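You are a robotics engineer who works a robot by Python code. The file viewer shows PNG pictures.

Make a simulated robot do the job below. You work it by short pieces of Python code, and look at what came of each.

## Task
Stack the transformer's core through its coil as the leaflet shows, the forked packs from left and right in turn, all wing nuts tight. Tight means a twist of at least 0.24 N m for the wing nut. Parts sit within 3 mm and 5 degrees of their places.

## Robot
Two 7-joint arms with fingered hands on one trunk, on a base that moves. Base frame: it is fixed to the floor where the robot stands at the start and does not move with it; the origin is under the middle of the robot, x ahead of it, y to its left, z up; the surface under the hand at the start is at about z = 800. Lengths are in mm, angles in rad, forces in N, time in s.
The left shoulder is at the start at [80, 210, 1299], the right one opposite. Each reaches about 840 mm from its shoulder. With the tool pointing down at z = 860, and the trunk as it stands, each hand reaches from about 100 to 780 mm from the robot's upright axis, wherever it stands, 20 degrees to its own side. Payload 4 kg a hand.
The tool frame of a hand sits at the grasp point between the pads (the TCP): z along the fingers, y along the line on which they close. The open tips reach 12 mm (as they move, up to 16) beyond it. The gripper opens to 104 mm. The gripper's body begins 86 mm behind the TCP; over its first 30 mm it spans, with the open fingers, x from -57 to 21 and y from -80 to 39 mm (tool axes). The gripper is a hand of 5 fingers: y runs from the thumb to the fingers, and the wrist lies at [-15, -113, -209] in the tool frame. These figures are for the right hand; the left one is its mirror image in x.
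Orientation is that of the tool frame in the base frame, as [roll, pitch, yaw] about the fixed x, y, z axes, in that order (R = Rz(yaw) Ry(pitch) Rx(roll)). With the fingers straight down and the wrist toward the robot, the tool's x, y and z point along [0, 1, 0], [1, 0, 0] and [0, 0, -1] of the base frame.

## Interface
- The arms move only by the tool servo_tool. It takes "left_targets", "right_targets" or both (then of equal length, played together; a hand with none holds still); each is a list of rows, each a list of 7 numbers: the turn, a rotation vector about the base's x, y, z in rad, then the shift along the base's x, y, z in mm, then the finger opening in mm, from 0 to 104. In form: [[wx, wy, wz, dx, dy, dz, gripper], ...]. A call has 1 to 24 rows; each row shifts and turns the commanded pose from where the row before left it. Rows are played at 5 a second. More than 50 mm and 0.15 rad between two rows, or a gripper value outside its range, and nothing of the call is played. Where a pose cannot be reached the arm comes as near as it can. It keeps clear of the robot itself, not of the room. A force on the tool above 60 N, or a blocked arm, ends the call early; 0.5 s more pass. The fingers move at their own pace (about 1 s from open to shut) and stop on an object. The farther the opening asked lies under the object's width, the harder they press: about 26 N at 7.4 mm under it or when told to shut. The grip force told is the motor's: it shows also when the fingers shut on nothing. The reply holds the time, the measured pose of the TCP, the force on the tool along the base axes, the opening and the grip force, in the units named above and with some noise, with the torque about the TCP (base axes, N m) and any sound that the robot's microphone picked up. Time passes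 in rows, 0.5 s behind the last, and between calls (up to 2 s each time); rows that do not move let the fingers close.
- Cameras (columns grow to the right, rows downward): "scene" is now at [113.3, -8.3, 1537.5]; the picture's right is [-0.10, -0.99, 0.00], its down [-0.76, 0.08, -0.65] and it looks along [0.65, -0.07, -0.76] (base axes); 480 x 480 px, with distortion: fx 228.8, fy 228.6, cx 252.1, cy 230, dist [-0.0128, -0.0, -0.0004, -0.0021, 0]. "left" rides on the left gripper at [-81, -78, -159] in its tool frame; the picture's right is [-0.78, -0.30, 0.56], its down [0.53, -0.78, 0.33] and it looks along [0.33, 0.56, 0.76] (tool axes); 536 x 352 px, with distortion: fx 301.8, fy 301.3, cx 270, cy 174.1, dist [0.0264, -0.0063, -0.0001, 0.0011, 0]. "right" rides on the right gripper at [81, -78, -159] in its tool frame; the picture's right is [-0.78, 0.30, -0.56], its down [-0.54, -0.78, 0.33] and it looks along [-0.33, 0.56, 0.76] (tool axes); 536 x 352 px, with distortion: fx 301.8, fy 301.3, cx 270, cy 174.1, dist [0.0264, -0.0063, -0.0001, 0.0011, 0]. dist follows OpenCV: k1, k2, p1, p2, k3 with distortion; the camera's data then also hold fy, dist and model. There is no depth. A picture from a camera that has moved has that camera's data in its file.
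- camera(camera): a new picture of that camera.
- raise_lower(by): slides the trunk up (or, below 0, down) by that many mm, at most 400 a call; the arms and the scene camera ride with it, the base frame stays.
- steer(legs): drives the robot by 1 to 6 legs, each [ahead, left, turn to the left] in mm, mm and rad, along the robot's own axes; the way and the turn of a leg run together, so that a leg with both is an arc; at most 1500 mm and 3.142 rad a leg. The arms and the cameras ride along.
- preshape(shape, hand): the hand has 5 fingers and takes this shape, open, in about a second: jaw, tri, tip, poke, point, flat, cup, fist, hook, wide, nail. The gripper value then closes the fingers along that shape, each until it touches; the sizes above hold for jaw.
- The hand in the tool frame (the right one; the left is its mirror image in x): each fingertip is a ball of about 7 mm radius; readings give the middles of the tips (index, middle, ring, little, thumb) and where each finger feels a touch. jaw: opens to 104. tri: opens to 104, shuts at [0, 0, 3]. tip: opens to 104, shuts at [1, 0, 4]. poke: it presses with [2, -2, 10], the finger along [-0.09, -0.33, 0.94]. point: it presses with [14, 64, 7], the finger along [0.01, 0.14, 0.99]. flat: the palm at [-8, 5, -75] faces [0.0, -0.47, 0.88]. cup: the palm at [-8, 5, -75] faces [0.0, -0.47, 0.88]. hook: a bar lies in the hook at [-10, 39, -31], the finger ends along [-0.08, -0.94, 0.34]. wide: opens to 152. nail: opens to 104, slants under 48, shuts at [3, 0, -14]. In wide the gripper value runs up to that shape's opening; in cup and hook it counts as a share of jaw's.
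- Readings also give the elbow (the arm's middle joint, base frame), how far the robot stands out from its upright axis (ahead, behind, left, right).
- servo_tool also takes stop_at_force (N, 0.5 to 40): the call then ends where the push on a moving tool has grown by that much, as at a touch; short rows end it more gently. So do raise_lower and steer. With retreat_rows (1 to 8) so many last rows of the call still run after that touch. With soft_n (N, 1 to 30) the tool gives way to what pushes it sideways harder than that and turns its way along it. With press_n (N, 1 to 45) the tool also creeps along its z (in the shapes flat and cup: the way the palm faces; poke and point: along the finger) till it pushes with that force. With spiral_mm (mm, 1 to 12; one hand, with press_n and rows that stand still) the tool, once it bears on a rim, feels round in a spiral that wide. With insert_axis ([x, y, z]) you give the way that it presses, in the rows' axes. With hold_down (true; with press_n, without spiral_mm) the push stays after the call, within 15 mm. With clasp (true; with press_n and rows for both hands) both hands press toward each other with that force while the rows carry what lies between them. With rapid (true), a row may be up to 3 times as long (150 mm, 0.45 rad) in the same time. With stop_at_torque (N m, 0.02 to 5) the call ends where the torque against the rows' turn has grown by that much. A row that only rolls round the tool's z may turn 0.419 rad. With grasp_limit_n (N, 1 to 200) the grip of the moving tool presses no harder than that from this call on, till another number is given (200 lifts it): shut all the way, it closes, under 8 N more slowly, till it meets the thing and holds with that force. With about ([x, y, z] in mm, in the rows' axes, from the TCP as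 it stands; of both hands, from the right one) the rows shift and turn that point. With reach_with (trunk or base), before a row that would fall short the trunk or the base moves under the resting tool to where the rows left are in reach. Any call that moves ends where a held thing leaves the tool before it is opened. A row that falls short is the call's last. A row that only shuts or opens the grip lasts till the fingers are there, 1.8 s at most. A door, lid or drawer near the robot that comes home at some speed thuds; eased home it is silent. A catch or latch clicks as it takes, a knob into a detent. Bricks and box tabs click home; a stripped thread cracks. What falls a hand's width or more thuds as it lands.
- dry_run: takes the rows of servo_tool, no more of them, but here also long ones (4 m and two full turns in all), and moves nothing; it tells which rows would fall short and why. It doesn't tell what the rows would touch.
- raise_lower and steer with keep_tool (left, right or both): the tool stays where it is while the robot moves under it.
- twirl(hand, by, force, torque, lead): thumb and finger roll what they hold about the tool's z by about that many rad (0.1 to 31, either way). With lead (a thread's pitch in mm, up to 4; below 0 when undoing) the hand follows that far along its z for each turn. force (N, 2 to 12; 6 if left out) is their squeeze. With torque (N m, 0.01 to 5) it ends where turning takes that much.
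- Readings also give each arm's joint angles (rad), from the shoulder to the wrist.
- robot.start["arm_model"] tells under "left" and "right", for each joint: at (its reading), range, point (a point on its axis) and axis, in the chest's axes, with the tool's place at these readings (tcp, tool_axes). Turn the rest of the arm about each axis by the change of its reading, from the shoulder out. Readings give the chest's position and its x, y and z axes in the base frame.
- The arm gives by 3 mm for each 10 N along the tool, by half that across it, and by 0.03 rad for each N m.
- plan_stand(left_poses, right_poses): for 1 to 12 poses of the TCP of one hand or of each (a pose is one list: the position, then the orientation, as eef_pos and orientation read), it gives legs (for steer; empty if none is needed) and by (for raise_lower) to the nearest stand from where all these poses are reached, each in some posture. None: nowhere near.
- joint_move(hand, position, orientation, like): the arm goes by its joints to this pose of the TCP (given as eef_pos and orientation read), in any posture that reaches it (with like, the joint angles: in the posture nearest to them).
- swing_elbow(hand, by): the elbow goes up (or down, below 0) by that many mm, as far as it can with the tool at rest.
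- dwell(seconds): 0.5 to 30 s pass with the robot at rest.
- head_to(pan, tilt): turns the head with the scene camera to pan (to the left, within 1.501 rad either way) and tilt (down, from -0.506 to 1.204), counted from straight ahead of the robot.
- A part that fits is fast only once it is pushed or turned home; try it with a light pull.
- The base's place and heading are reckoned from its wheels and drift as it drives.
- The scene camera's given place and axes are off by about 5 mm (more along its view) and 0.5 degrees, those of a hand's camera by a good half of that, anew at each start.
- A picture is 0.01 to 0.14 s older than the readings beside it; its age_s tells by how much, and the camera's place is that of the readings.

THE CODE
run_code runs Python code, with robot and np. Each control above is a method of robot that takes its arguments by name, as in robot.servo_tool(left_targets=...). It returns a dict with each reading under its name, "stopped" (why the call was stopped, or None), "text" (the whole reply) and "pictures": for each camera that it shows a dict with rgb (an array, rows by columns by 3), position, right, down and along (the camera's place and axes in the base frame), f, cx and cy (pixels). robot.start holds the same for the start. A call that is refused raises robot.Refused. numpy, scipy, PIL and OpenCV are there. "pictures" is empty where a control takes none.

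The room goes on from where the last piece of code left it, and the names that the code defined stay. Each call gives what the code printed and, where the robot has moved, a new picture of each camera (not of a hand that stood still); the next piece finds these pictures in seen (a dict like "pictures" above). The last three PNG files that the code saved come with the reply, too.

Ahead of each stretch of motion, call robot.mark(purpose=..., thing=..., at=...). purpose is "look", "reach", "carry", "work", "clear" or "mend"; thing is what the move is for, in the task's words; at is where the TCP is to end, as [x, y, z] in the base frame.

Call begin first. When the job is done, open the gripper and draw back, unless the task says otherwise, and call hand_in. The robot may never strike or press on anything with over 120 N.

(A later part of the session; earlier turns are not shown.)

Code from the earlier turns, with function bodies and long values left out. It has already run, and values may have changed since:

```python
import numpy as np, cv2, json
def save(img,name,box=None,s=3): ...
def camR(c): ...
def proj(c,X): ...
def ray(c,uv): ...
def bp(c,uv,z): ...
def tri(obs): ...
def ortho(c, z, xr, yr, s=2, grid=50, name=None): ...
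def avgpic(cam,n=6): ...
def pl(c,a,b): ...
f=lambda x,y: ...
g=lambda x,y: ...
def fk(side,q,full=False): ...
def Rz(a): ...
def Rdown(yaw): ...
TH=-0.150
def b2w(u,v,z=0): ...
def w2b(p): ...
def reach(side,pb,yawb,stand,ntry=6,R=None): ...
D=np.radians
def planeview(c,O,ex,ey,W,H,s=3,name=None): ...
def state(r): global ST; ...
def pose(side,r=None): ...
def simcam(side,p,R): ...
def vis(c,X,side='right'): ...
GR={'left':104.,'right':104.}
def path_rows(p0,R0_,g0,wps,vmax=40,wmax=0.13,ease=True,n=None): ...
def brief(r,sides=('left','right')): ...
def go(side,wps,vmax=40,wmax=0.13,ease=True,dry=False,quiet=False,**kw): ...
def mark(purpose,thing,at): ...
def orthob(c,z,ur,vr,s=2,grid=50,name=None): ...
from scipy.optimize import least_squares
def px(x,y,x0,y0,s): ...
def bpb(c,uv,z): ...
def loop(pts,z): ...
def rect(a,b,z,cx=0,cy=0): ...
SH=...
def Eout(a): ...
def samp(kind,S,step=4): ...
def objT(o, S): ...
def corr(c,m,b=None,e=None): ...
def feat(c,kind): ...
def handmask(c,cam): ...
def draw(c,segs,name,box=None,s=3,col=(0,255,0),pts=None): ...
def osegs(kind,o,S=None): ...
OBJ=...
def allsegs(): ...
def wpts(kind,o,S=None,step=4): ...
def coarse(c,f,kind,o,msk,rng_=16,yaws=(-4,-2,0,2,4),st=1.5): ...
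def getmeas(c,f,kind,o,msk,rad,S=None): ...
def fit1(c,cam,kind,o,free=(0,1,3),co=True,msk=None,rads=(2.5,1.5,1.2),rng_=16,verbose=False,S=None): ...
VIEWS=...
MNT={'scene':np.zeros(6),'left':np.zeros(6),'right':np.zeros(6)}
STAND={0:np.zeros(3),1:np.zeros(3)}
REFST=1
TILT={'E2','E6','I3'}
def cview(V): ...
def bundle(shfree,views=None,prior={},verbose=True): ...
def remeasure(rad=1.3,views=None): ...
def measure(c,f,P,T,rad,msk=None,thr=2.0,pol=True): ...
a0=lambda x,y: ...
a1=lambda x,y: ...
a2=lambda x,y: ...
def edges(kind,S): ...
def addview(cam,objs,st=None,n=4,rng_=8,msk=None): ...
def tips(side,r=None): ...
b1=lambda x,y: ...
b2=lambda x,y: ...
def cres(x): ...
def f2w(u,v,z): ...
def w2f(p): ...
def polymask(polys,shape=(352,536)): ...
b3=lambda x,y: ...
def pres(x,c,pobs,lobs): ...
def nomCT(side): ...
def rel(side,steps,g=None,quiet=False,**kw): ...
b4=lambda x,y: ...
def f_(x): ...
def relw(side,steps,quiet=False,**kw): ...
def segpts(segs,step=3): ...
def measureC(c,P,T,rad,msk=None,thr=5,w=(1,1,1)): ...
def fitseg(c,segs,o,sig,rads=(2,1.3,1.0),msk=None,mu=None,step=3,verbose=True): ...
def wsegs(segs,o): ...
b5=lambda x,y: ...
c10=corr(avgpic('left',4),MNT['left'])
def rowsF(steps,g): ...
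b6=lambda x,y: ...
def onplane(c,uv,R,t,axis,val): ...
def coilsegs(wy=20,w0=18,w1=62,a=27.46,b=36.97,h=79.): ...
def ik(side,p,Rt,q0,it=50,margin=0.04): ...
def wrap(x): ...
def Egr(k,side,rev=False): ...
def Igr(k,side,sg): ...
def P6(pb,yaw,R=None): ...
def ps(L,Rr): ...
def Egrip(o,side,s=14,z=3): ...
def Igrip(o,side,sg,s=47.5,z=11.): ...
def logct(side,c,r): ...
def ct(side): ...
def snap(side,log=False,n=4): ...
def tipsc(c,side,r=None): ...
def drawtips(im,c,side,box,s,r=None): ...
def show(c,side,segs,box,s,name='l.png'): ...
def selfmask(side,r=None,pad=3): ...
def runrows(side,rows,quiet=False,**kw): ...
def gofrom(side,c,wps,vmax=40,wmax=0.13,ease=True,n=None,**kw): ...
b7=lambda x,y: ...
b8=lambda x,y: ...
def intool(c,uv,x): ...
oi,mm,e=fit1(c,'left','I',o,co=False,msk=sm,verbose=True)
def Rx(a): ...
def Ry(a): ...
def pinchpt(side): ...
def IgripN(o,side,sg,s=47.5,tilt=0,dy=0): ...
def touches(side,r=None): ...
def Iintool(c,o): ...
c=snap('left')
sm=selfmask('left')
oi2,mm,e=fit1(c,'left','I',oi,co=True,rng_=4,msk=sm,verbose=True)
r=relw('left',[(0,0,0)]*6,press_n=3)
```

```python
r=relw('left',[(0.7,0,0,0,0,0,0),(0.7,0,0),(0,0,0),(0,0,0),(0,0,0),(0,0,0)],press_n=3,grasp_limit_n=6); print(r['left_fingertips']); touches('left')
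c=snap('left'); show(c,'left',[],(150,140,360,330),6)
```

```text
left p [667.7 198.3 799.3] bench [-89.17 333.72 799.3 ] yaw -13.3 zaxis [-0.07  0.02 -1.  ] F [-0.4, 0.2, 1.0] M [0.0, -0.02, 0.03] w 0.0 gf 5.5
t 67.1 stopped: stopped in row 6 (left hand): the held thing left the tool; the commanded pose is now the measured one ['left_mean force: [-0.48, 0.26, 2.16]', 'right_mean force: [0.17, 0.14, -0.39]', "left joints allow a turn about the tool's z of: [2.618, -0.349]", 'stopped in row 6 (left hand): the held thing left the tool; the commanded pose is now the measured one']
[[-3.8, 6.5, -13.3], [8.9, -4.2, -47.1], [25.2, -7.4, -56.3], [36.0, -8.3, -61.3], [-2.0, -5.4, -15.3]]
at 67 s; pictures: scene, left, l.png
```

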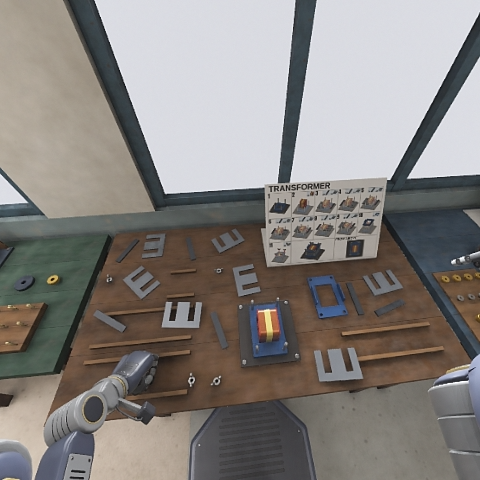

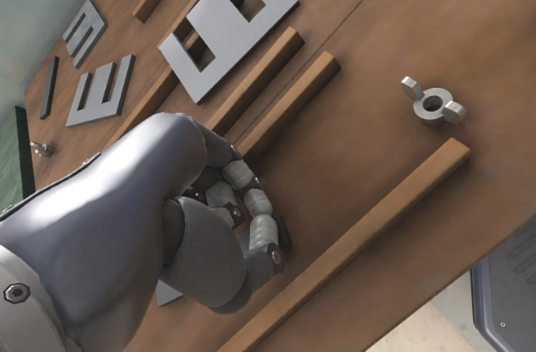

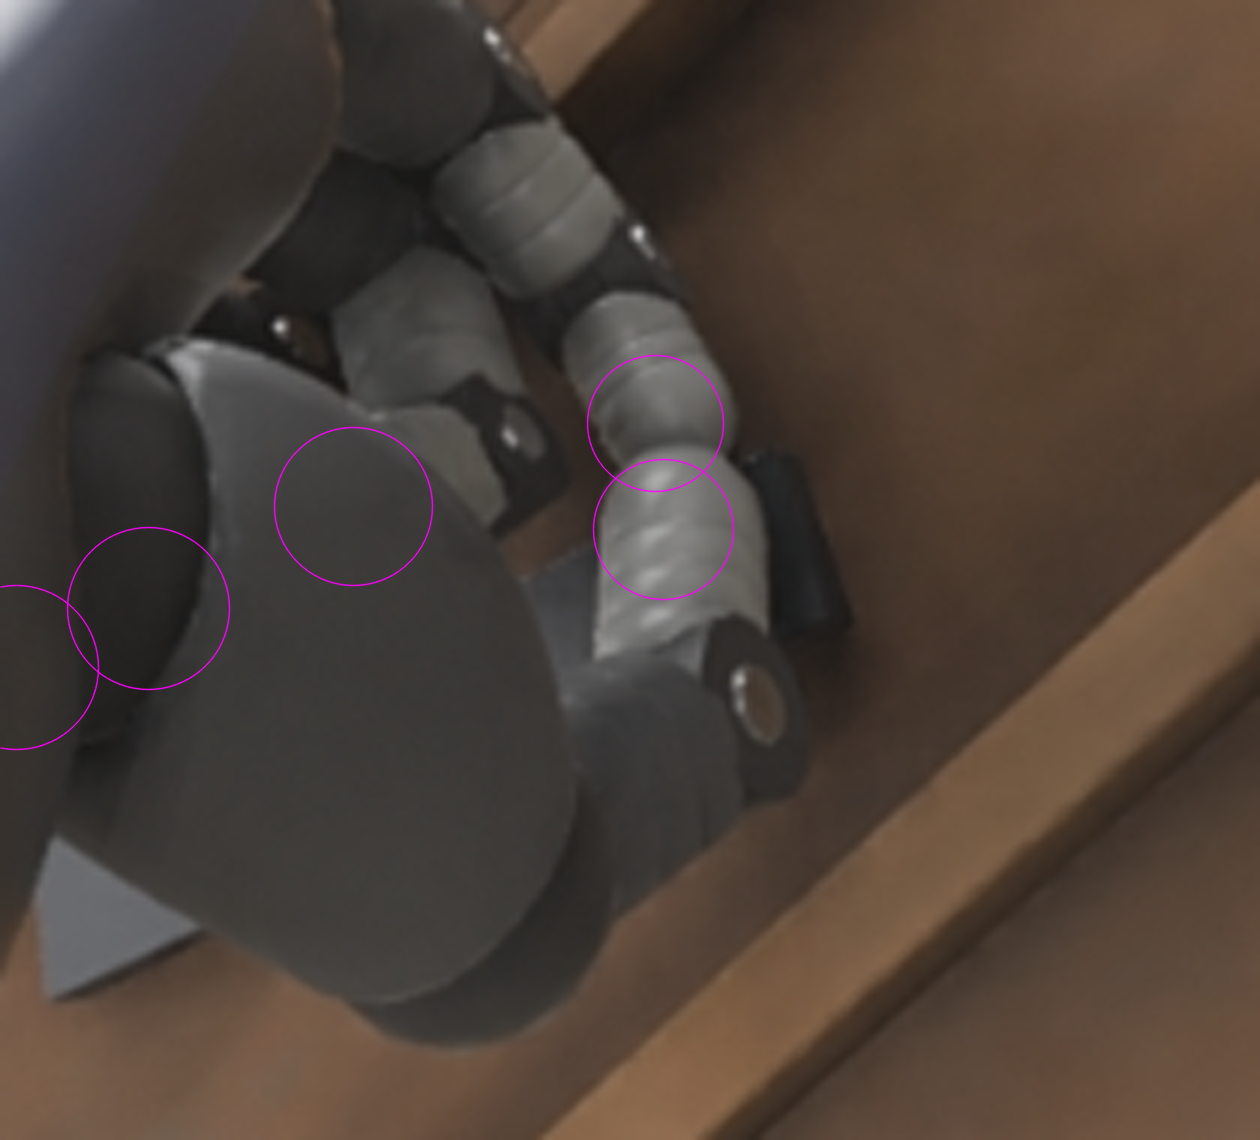

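```python
mark('mend','a straight pack',pose('left')[0]+[0,0,40])
p,R=pose('left')
r=runrows('left',path_rows(p,R,0,[(p+[0,0,12],R,0),(p+[0,0,42],Rdown(TH+D(-16)),26)],vmax=18),grasp_limit_n=200)
r=state(robot.preshape(shape='tip',hand='left')); GR['left']=104.
r=relw('left',[(0,0,0,0,0,0,27)]); print(r['left_fingertips'])
c=snap('left',True)
o=np.array(oi2); o[:2]+=[-2,0]; o[3]-=D(3.5)
oi,mm,e=fit1(c,'left','I',o,co=True,rng_=5,msk=selfmask('left'),verbose=True); print(Iintool(c,oi)); show(c,'left',osegs('I',oi),(150,140,360,330),6)
```

```text
left p [666.9 198.  840.1] bench [-89.92 333.31 840.1 ] yaw -16.09 zaxis [-0.  0. -1.] F [0.5, -0.4, 0.0] M [-0.01, 0.02, -0.01] w 25.7 gf 0.1
t 68.4 stopped: None ["left joints allow a turn about the tool's z of: [2.793, -0.349]"]
left p [667.1 198.3 839.1] bench [-89.77 333.63 839.1 ] yaw -16.09 zaxis [ 0.  0. -1.] F [0.5, -0.9, 0.8] M [0.01, -0.01, 0.01] w 21.9 gf 0.2
t 71.3 stopped: None ['left_mean force: [0.05, -0.39, -0.02]', 'right_mean force: [0.06, -0.09, 0.14]', "left joints allow a turn about the tool's z of: [2.793, -0.349]"]
[[-0.7, 16.1, 3.1], [9.4, -4.1, -47.4], [24.7, -7.3, -56.1], [36.3, -7.3, -61.6], [-0.2, -17.7, 2.8]]
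fit I [-81.41 378.84   0.  ] [73.22  0.    0.  ] n 21 med 0.05
[array([-12.14, -16.98,  38.16]), array([-12.4 ,   2.02,  38.19]), array([101.85, -15.44,  38.53]), array([101.59,   3.55,  38.57])]
at 71 s; pictures: scene, left, l.png
```

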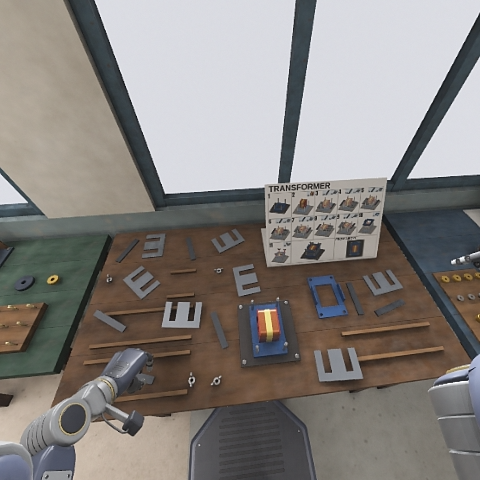

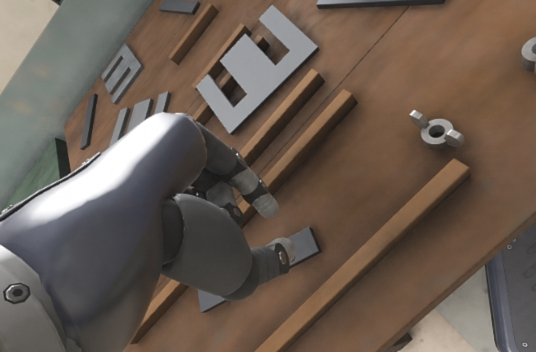

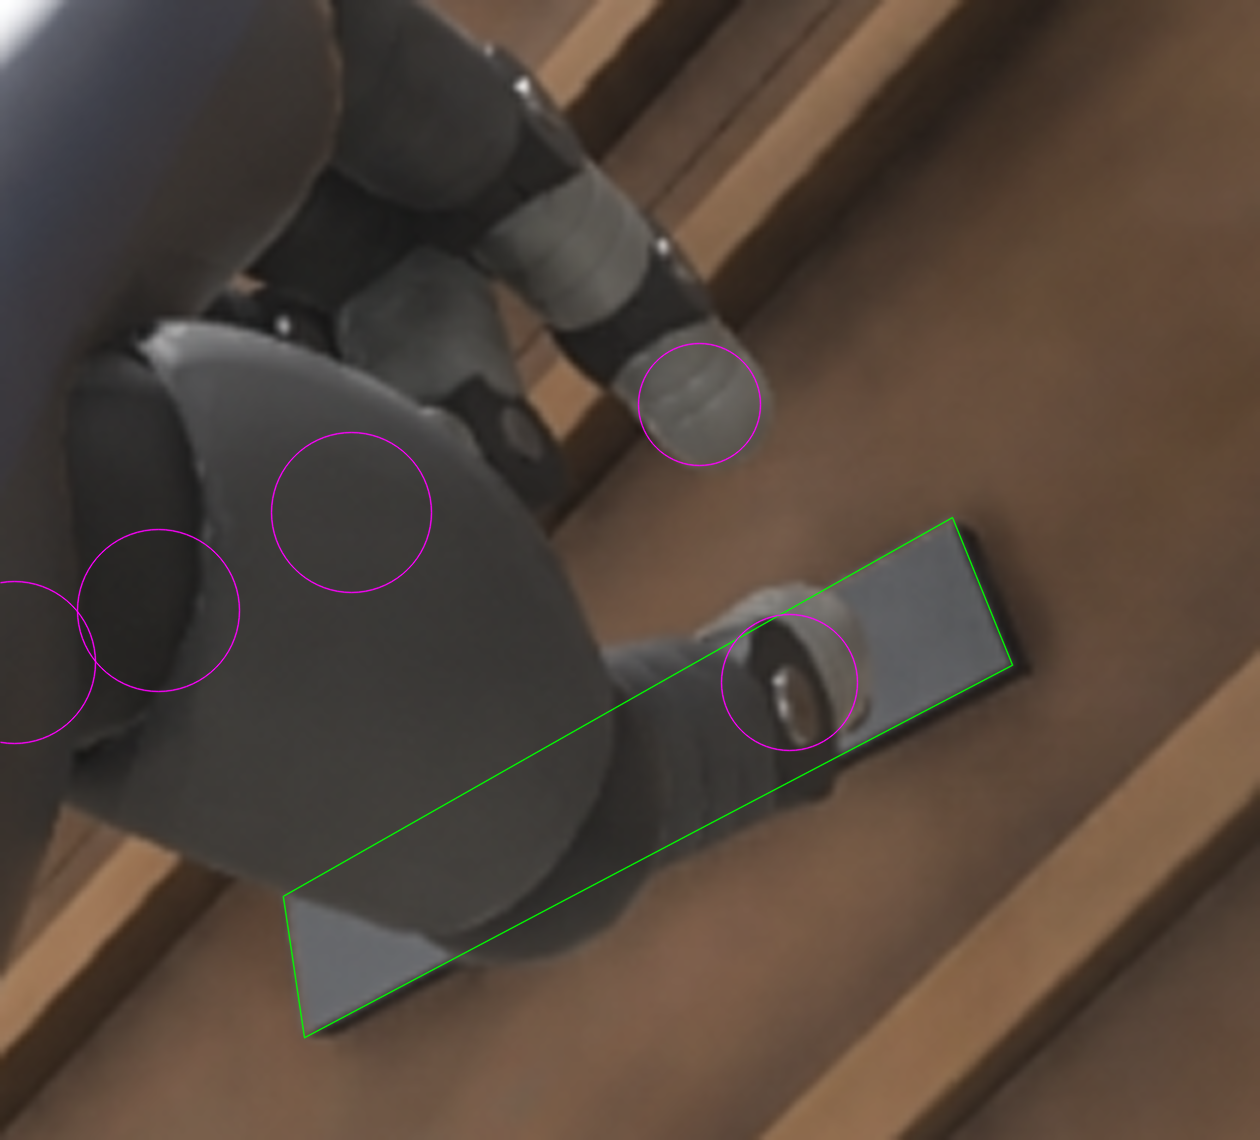

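```python
OBJ['I2']=('I',oi)
pg,Rg=Igrip(oi,'left',-1,s=46.5,z=11.5); pg=pg+Rg@np.array([0,1.5,0]); print(w2b(pg))
mark('reach','a straight pack',pg)
r=gofrom('left',c,[(pg+[0,0,17],Rg,27),(pg+[0,0,7],Rg,27)],vmax=14)
r=relw('left',[(0,0,-2)]*6,stop_at_force=2.5); print(r['left_fingertips']); touches('left')
r=relw('left',[(0,0,0)]*3,press_n=3); print(r['left_fingertips']); touches('left')
c=snap('left')
oi2,mm,e=fit1(c,'left','I',oi,co=True,rng_=4,msk=selfmask('left'),verbose=True); print(Iintool(c,oi2)); show(c,'left',osegs('I',oi2),(150,140,360,330),6)
```

```text
[-93.4  333.89 813.4 ]
left p [661.9 200.1 820.2] bench [-95.18 334.63 820.2 ] yaw -17.12 zaxis [-0.   -0.01 -1.  ] F [0.4, 0.6, -0.4] M [0.02, -0.03, 0.0] w 25.3 gf 0.1
t 72.5 stopped: None ["left joints allow a turn about the tool's z of: [2.967, -0.349]"]
left p [662.4 199.2 814.5] bench [-94.55 333.82 814.5 ] yaw -17.12 zaxis [-0.   -0.01 -1.  ] F [0.1, -0.5, -0.7] M [0.01, 0.01, -0.01] w 27.1 gf 0.1
t 74.3 stopped: stopped in row 6 (left hand): the force on the tool changed by as much as was asked; the commanded pose now lies on the row's line, as far along as the tool got ["left joints allow a turn about the tool's z of: [3.142, -0.349]", "stopped in row 6 (left hand): the force on the tool changed by as much as was asked; the commanded pose now lies on the row's line, as far along as the tool got"]
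[[0.0, 21.1, 5.2], [9.4, -4.1, -47.4], [24.3, -7.5, -55.3], [35.5, -7.9, -61.8], [0.0, -20.9, 2.9]]
left p [663.  199.5 811.8] bench [-94.   334.21 811.8 ] yaw -17.23 zaxis [ 0.   -0.01 -1.  ] F [0.4, -0.7, 2.3] M [-0.04, -0.02, 0.02] w 27.1 gf 0.0
t 75.0 stopped: None ['left_mean force: [-0.09, -0.01, 0.71]', 'left_touch: [[-2.8, 23.3, 12.3], -, -, -, [-3.5, -24.0, 12.2]]', 'right_mean force: [-0.05, -0.32, 0.13]', "left joints allow a turn about the tool's z of: [3.142, -0.349]"]
[[0.0, 21.1, 5.2], [9.4, -4.1, -47.4], [24.3, -7.5, -55.3], [35.5, -7.9, -61.8], [0.0, -20.9, 2.9]]
  touch 0 [-2.8, 23.3, 12.3] bench [-72.56 324.56 799.57]
  touch 4 [-3.5, -24.0, 12.2] bench [-117.95  337.91  799.56]
fit I [-83.16 378.37   0.  ] [73.14  0.    0.  ] n 22 med 0.1
[array([-10.47, -11.62,  10.13]), array([-10.41,   7.38,  10.2 ]), array([103.53, -11.95,   9.58]), array([103.59,   7.05,   9.65])]
at 75 s; pictures: scene, left, l.png
```

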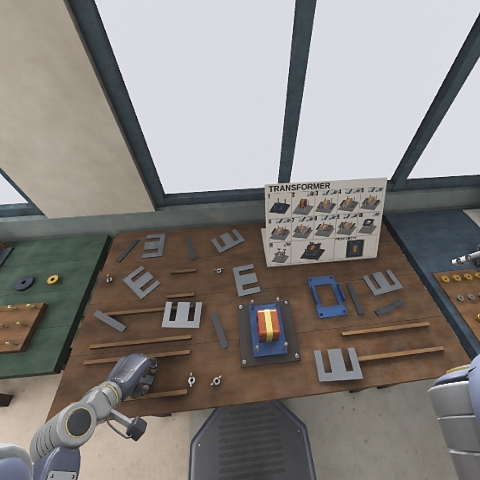

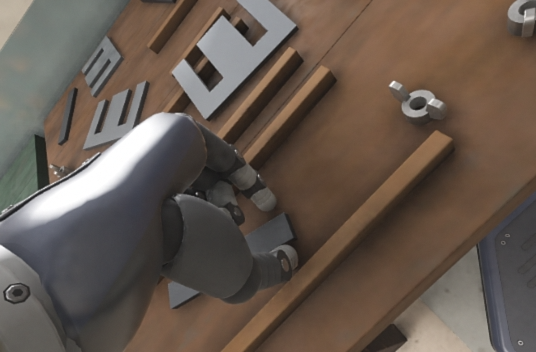

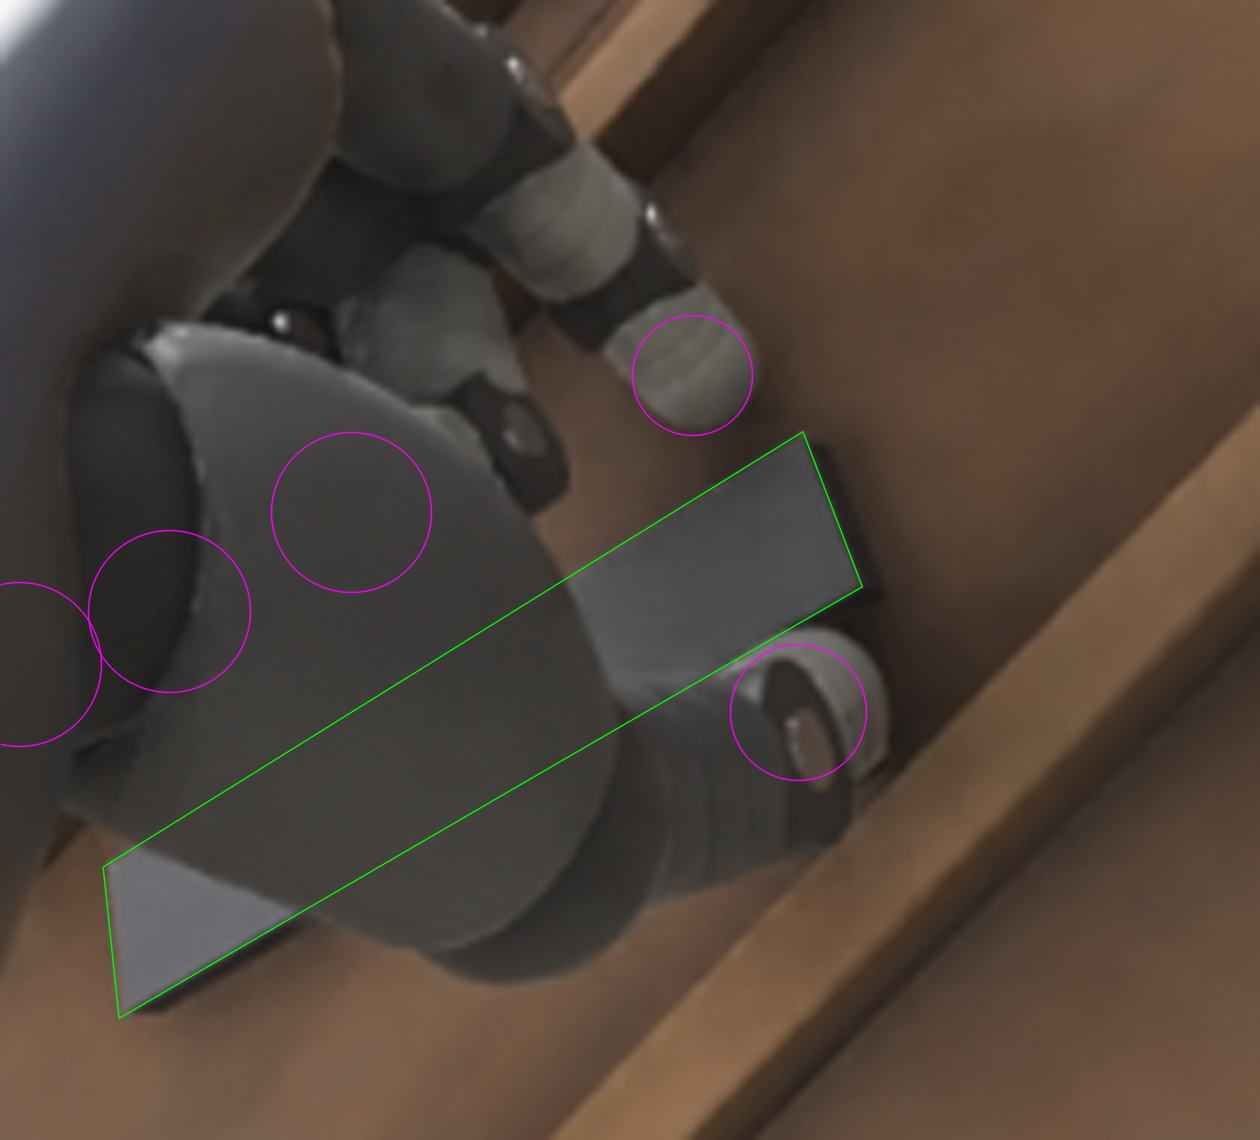

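```python
cT=c; rT=ST
r=relw('left',[(-0.7,0.2,0,0,0,0,0),(0,0,0),(0,0,0)],press_n=4,grasp_limit_n=7); print(r['left_fingertips']); touches('left')
c=snap('left'); show(c,'left',[],(150,140,360,330),6)
```

```text
left p [663.  198.8 812.2] bench [-93.89 333.51 812.2 ] yaw -17.12 zaxis [ 0.01 -0.01 -1.  ] F [1.1, -0.8, 4.3] M [-0.02, -0.03, 0.02] w 9.6 gf 5.4
t 76.3 stopped: None ['left_mean force: [1.54, -0.54, 4.82]', 'left_touch: [[-0.3, 9.9, 8.2], -, -, -, [0.1, -10.5, 6.3]]', 'right_mean force: [-0.17, -0.02, 0.28]', "left joints allow a turn about the tool's z of: [3.142, -0.349]"]
[[0.0, 12.9, 5.3], [9.1, -4.2, -50.6], [25.3, -7.1, -57.9], [35.8, -7.4, -63.3], [-0.3, -14.7, 3.8]]
  touch 0 [-0.3, 9.9, 8.2] bench [-84.47 330.25 804.09]
  touch 4 [0.1, -10.5, 6.3] bench [-103.86  336.65  805.81]
at 76 s; pictures: scene, left, l.png
```

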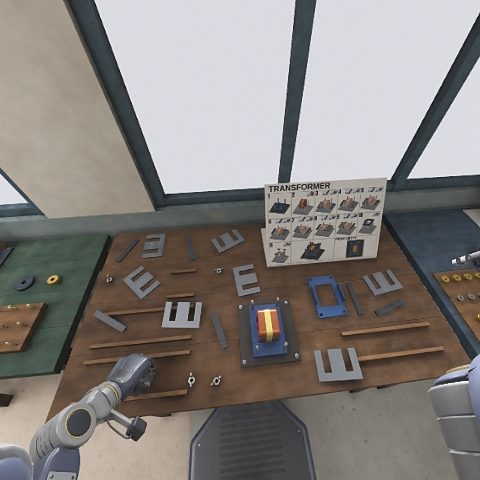

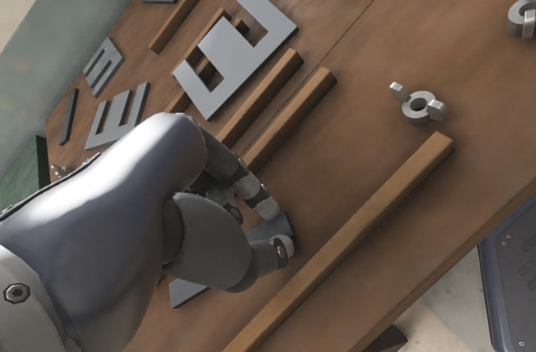

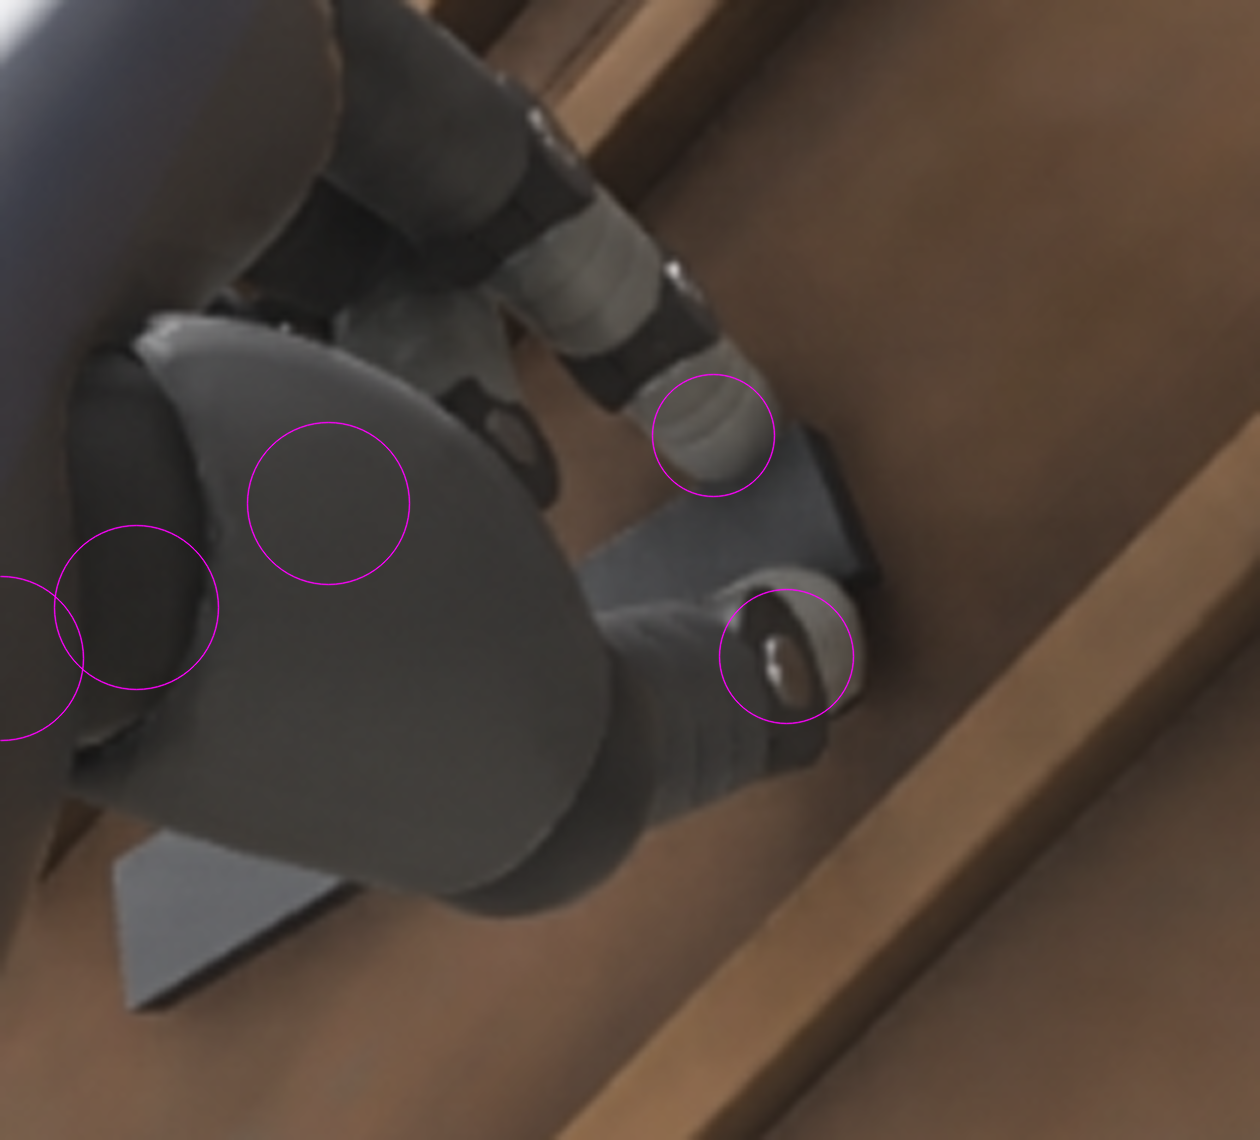

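```python
mark('carry','a straight pack',f2w(-46,-41,838))
r=relw('left',[(0,0,3),(0,0,5),(0,0,7)]); print(r['left_fingertips']); touches('left')
c=snap('left'); show(c,'left',[],(150,140,360,330),6)
```

```text
left p [661.8 199.3 826.8] bench [-95.16 333.83 826.8 ] yaw -17.0 zaxis [-0.   -0.01 -1.  ] F [-0.2, 0.9, -0.4] M [-0.03, 0.02, 0.01] w 0.0 gf 3.1
t 77.7 stopped: stopped in row 3 (left hand): the held thing left the tool; the commanded pose is now the measured one ["left joints allow a turn about the tool's z of: [2.967, -0.349]", 'stopped in row 3 (left hand): the held thing left the tool; the commanded pose is now the measured one']
[[-2.3, 6.3, 3.5], [8.9, -3.9, -47.4], [24.6, -6.9, -55.1], [35.3, -8.8, -61.9], [0.3, -8.0, 3.5]]
at 78 s; pictures: scene, left, l.png
```

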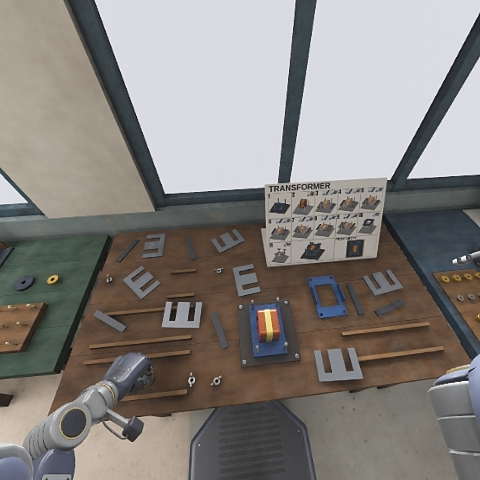

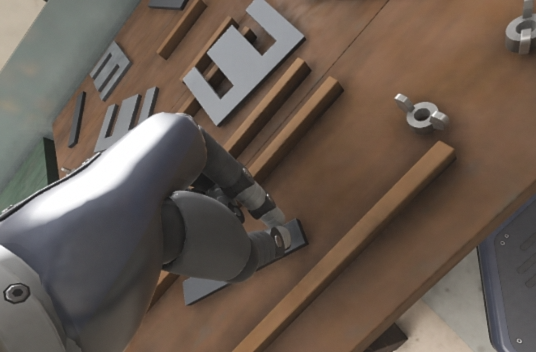

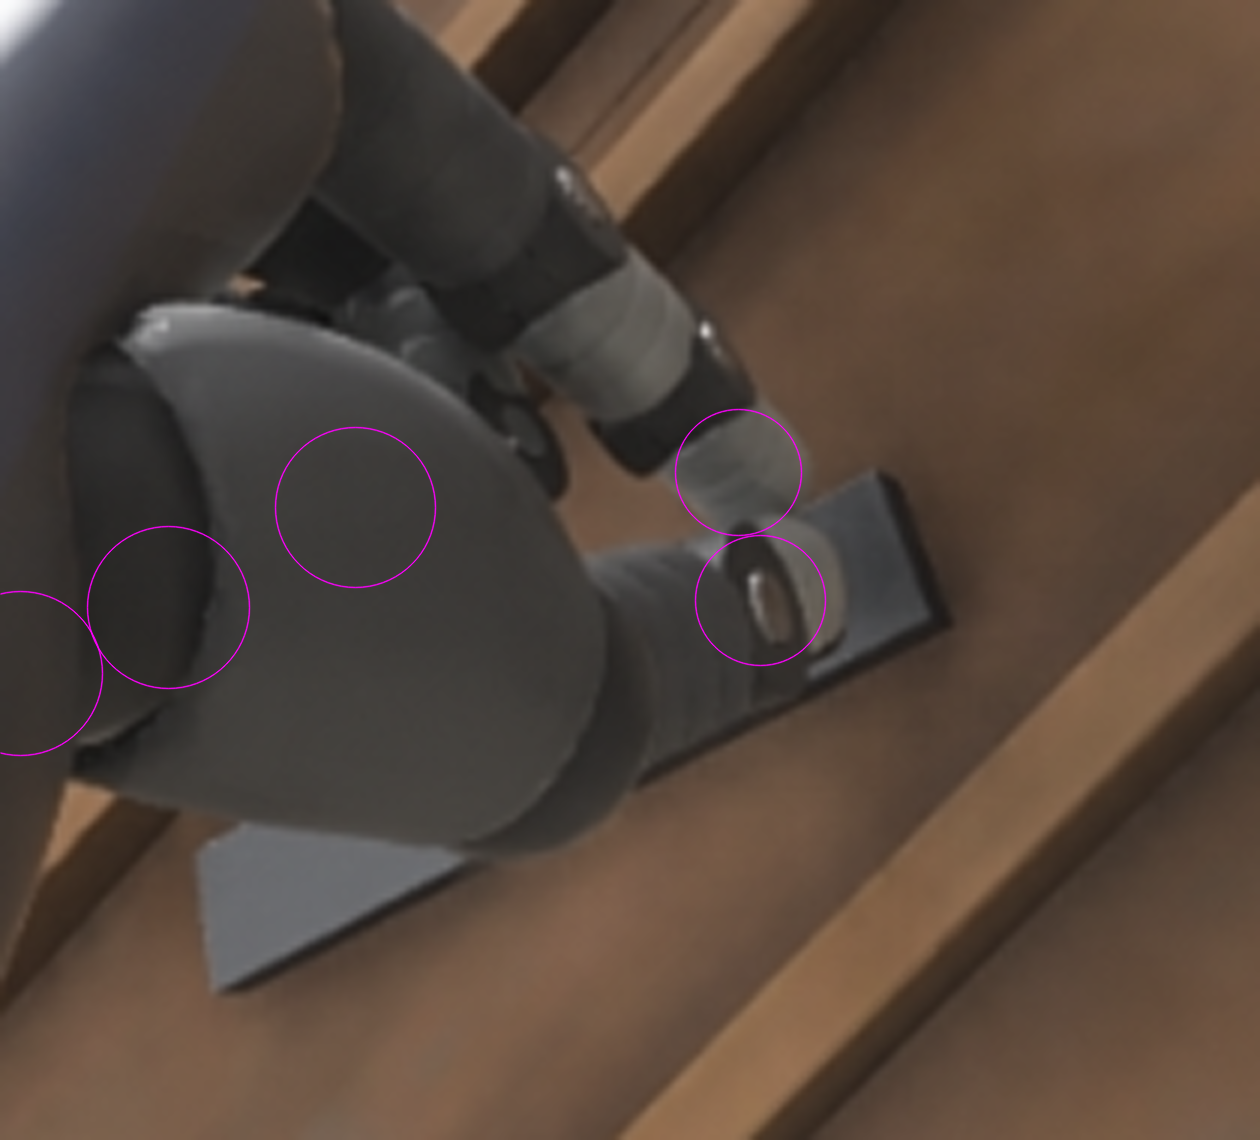

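```python
for V in VIEWS:
    if 'I2' in V['m']: del V['m']['I2']; V['objs'].remove('I2')
VL=VIEWS[9]; VL['c']=dict(VL['c']); VL['c']['position']=VL['c']['position']-[0,0,2.5]
for cc,objs in ((cT,'E2'),(c,'E2')):
    V=dict(c=cc['raw'],cam='left',st=1,objs=objs.split(),e=np.zeros(6),m={},mask=selfmask('left'))
    for k in V['objs']:
        o2,mm,e=fit1(cview(V),'left',*OBJ[k],rng_=6,msk=V['mask']); V['m'][k]=mm
    VIEWS.append(V)
V=dict(c=c10 if False else None)
import inspect
src=inspect.getsource(bundle) if False else None
def bundle(shfree,views=None,prior={},verbose=True,se=1.0):
    views=views or VIEWS; ent=[]
    for cam in MNT:
        sp,sr=(6,.009) if cam=='scene' else (3,.005)
        for i in range(6): ent.append((MNT[cam],i,sp if i<3 else sr,0.))
    for s in STAND:
        if s!=REFST:
            for i in range(3): ent.append((STAND[s],i,20 if i<2 else .03,0.))
    for V in views:
        for i in range(6): ent.append((V['e'],i,se if i<3 else .002,0.))
    used=sorted({k for V in views for k in V['m']})
    for k in used:
        OBJ[k]=(OBJ[k][0],np.array(OBJ[k][1],float))
        for i in ((0,1,2,3,4,5) if k in TILT else (0,1,3)): ent.append((OBJ[k][1],i,100 if i<3 else 1.,OBJ[k][1][i]))
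    for k in shfree: ent.append((SH,k,*(prior.get(k,(20,SH[k])))))
    x0=np.array([e[0][e[1]] for e in ent]); sg=np.array([e[2] for e in ent]); mu=np.array([e[3] for e in ent])
    def res(x,split=False):
        for e,v in zip(ent,x): e[0][e[1]]=v
        W={k:wpts(*OBJ[k])[0] for k in used}; out=[]
        for V in views:
            c=cview(V)
            for k,(i,m,n) in V['m'].items(): out.append(((proj(c,W[k][i])-m)*n).sum(1))
        if split: return out
        r=np.concatenate(out); r=np.sign(r)*0.3*np.sqrt(np.log1p((r/0.3)**2))
        return np.r_[r/0.5,(x-mu)/sg]
    sol=least_squares(res,x0,x_scale=np.minimum(sg,np.where(sg==1.,.01,3)),max_nfev=25); res(sol.x)
    sd=np.sqrt(np.diag(np.linalg.inv(sol.jac.T@sol.jac)))
    if verbose:
        for cam in MNT: print(cam,MNT[cam][:3],np.degrees(MNT[cam][3:]))
        print('sd',sd[:18].reshape(3,6)[:,:3].ravel())
        print({k:(round(float(SH[k]),2),round(float(s_),2)) for k,s_ in zip(shfree,sd[len(sd)-len(shfree):])})
        out=res(sol.x,True); j=0
        for V in views:
            s=''
            for k in V['m']: s+=' %s %.2f'%(k,np.median(np.abs(out[j]))); j+=1
            print(V['cam'],V['st'],V['e'][:3],s)
SH['zt']=800.; SH['t']=5.; SH['a']=19.; SH['tz']=5.
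shf=['fx','fy','hx','hy','fz','tx','thx','thy','tz']
bundle(shf,verbose=False,se=1.001); remeasure(1.5); bundle(shf,se=1.001)
for k,(kind,o) in OBJ.items(): print(k,np.array(o[:3]),np.degrees(o[3:]))
c=snap('left')
oi,mm,e=fit1(c,'left','I',oi2,co=True,rng_=6,msk=selfmask('left'),verbose=True); print(Iintool(c,oi)); show(c,'left',osegs('I',oi),(150,140,360,330),5)
```

```text
scene [ 3.63  3.5  14.85] [-0.54  0.01  0.09]
left [ 2.25  1.82 -0.39] [ 0.16 -0.23  0.07]
right [ 1.96  1.19 -0.28] [ 0.19  0.01 -0.15]
sd [1.14 1.19 0.85 0.77 0.86 0.66 1.15 1.23 0.89]
{'fx': (72.28, 0.14), 'fy': (47.46, 0.1), 'hx': (37.79, 0.13), 'hy': (28.5, 0.12), 'fz': (24.59, 0.64), 'tx': (72.03, 0.12), 'thx': (38.71, 0.12), 'thy': (29.51, 0.09), 'tz': (4.72, 0.43)}
scene 0 [-0.13  0.31 -0.27]  E1 0.13 E2 0.06 E3 0.07 E4 0.12 E5 0.06 E6 0.09 I1 0.08 I3 0.06 I4 0.08 I5 0.16 F 0.13 T 0.07
right 0 [ 0.27 -0.1   0.71]  E1 0.11 E2 0.08 E5 0.11 E6 0.07 I1 0.07 F 0.06 T 0.09
left 0 [0.16 0.42 0.41]  E2 0.10 E3 0.10 I1 0.04 I3 0.03
scene 1 [ 0.09 -0.21  0.23]  E1 0.08 E2 0.11 E5 0.05 E6 0.09 E7 0.05 I1 0.09 I4 0.11 I6 0.10 I7 0.12 F 0.09 T 0.12
left 1 [ 0.66 -0.67  0.67]  E1 0.04 E2 0.06 E3 0.06 E4 0.06 E5 0.06 I1 0.06 I4 0.08
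right 1 [-0.45  0.4  -0.09]  E1 0.05 E5 0.07
right 1 [ 0.4  -0.17 -0.66]  E7 0.06 I6 0.06 I7 0.13 T 0.05
left 1 [-0.17  0.61  0.69]  E1 0.03 E5 0.05 I4 0.06
scene 1 [ 0.09 -0.12  0.2 ]  E1 0.07 E2 0.11 E5 0.05 E6 0.10 E7 0.05 I1 0.10 I6 0.13 I7 0.14 F 0.10 T 0.12
left 1 [-0.25 -0.04 -0.62]  F 0.15 E6 0.06 E7 0.08 I7 0.17
scene 1 [0.05 0.12 0.26]  E3 0.04 E4 0.10 E5 0.05 E6 0.09 E7 0.05 I3 0.07 I4 0.14 I5 0.11 I6 0.11 I7 0.11 T 0.11
left 1 [-0.02 -0.3  -0.32]  E2 0.07
left 1 [-0.13  0.19 -0.87]  E2 0.07
E1 [177.02  73.58   0.  ] [-81.77   0.     0.  ]
E2 [ 52.94 264.5    5.44] [ -5.96   1.31 -12.88]
E3 [191.53 432.76   0.  ] [-44.51   0.     0.  ]
E4 [365.8  386.19   0.  ] [91.95  0.    0.  ]
E5 [346.22 105.48   0.  ] [27.49  0.    0.  ]
E6 [-128.62 -175.01    7.39] [-3.48 -8.61 -0.32]
E7 [ 103.88 -424.72    0.  ] [8.86 0.   0.  ]
I1 [ 18.12 149.89   0.  ] [19.26  0.    0.  ]
I2 [-81.41 378.84   0.  ] [73.22  0.    0.  ]
I3 [ 71.37 482.82   9.8 ] [ 59.31 -11.56  -7.36]
I4 [337.25 260.9    0.  ] [15.15  0.    0.  ]
I5 [321.58 518.11   0.  ] [-26.22   0.     0.  ]
I6 [  76.38 -301.62    0.  ] [0.19 0.   0.  ]
I7 [  33.72 -404.91    0.  ] [-74.18   0.     0.  ]
F [0.3  5.19 0.  ] [0.41 0.   0.  ]
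T [  94.48 -209.88    0.  ] [1.35 0.   0.  ]
fit I [-82.89 378.22   0.  ] [71.41  0.    0.  ] n 19 med 0.07
[array([-10.38, -12.77,  26.44]), array([-10.89,   6.23,  26.47]), array([103.58,  -9.69,  25.84]), array([103.07,   9.3 ,  25.87])]
at 78 s; pictures: l.png
```

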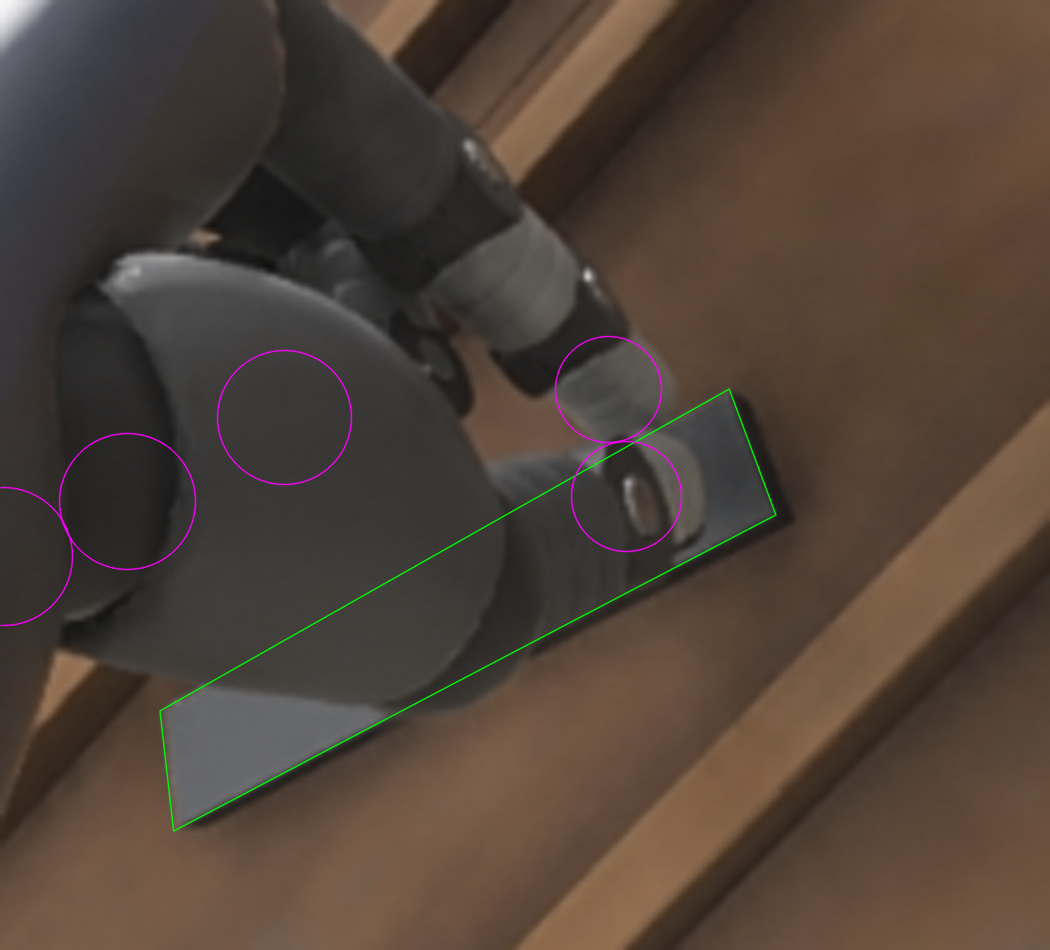

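```python
pg,Rg=Igrip(oi,'left',-1,s=-12,z=12.); print(w2b(pg))
mark('reach','a straight pack',pg)
r=gofrom('left',c,[(pg+[0,0,15],Rg,26)],vmax=25,grasp_limit_n=200)
r=relw('left',[(0,0,-6),(0,0,-5),(0,0,-2)],stop_at_force=4)
r=relw('left',[(0,0,0),(0,0,0),(0,0,0,0,0,0,0),(0,0,0)],press_n=2.5,grasp_limit_n=4); print(r['left_fingertips']); touches('left')
```

```text
[-79.06 389.59 812.  ]
left p [685.1 251.2 828.4] bench [-79.87 388.63 828.4 ] yaw -18.32 zaxis [-0.   -0.01 -1.  ] F [0.2, -0.2, 0.2] M [0.0, -0.02, 0.02] w 25.3 gf 0.1
t 79.0 stopped: None ["left joints allow a turn about the tool's z of: [3.316, -0.698]"]
left p [685.9 252.6 815.4] bench [-79.29 390.13 815.4 ] yaw -18.32 zaxis [ 0. -0. -1.] F [-0.2, 0.6, -0.4] M [-0.03, -0.03, -0.02] w 25.3 gf 0.1
t 79.9 stopped: None ["left joints allow a turn about the tool's z of: [3.316, -0.698]"]
left p [685.2 253.  812.6] bench [-80.04 390.42 812.6 ] yaw -18.32 zaxis [ 0. -0. -1.] F [0.3, 0.2, 3.4] M [-0.01, 0.0, 0.02] w 13.7 gf 3.5
t 81.8 stopped: None ['left_mean force: [0.37, -0.23, 1.37]', 'left_touch: [[-1.0, 8.4, 7.1], -, -, -, [-0.7, -10.7, 7.7]]', 'right_mean force: [-0.04, -0.1, 0.02]', "left joints allow a turn about the tool's z of: [3.316, -0.698]"]
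[[-1.0, 12.3, 4.6], [7.6, -2.0, -53.0], [24.9, -5.7, -60.9], [36.7, -7.1, -66.7], [-0.2, -14.8, 1.9]]
  touch 0 [-1.0, 8.4, 7.1] bench [-72.37 386.8  805.53]
  touch 4 [-0.7, -10.7, 7.7] bench [-90.4  393.09 804.86]
at 82 s; pictures: scene, left
```

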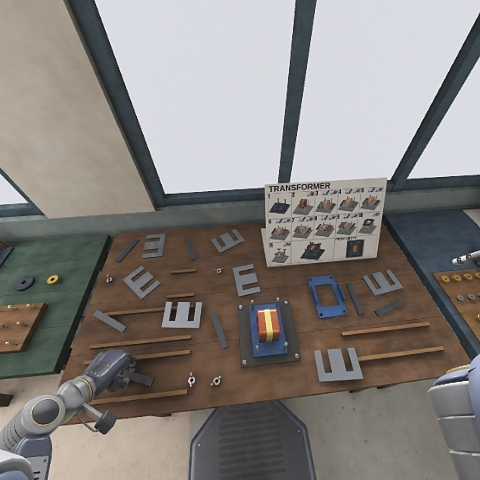

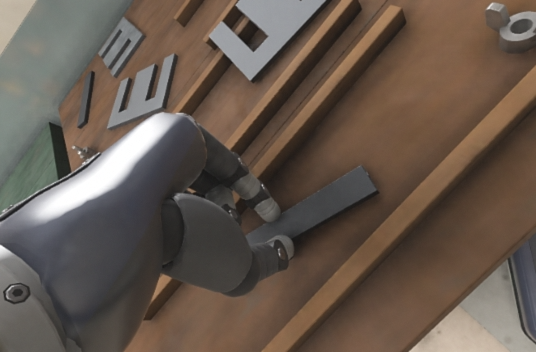

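```python
steps=[(0.3,-6,0,0,0,4),(0.3,-10,0,0,0,5),(0.3,-12,0,0,0,5),(0.3,-14,0,0,0,4),(0,-16,0,0,0,1)]+[(0,-16,0)]*4+[(0,-13,0),(0,-9,0)]
print(robot.dry_run(left_targets=rowsF(steps,0))['text'])
mark('carry','a straight pack',b2w(-79,246,812))
r=relw('left',steps,press_n=2); touches('left')
c=snap('left')
oi,mm,e=fit1(c,'left','I',np.array([-79,234,0,D(90),0,0]),co=True,rng_=14,msk=selfmask('left'),verbose=True); print(Iintool(c,oi)); show(c,'left',osegs('I',oi),(150,100,450,352),4.5)
```

```text
every row is in reach
left fingertips at the last pose, as now bent (base frame): [[677.0, 107.0, 808.0], [663.0, 118.0, 865.0], [663.0, 135.0, 873.0], [663.0, 146.0, 879.0], [650.0, 112.0, 810.0]]
left p [665.7 110.4 815.1] bench [-78.01 246.51 815.1 ] yaw 0.47 zaxis [ 0.  0. -1.] F [-0.2, 1.7, 3.3] M [0.05, 0.01, 0.0] w 10.0 gf 4.5
t 84.5 stopped: None ['left_touch: [[0.0, 6.0, 9.2], -, -, -, [2.2, -12.1, 10.4]]', "left joints allow a turn about the tool's z of: [2.618, 0.0]"]
  touch 0 [0.0, 6.0, 9.2] bench [-72.01 246.59 805.9 ]
  touch 4 [2.2, -12.1, 10.4] bench [-90.13 248.64 804.7 ]
fit I [-83.13 245.17   0.  ] [81.09  0.    0.  ] n 30 med 0.08
[array([-55.94, -22.48,  14.76]), array([-59.01,  -3.73,  14.76]), array([56.56, -4.08, 15.3 ]), array([53.49, 14.67, 15.3 ])]
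at 84 s; pictures: scene, left, l.png
```

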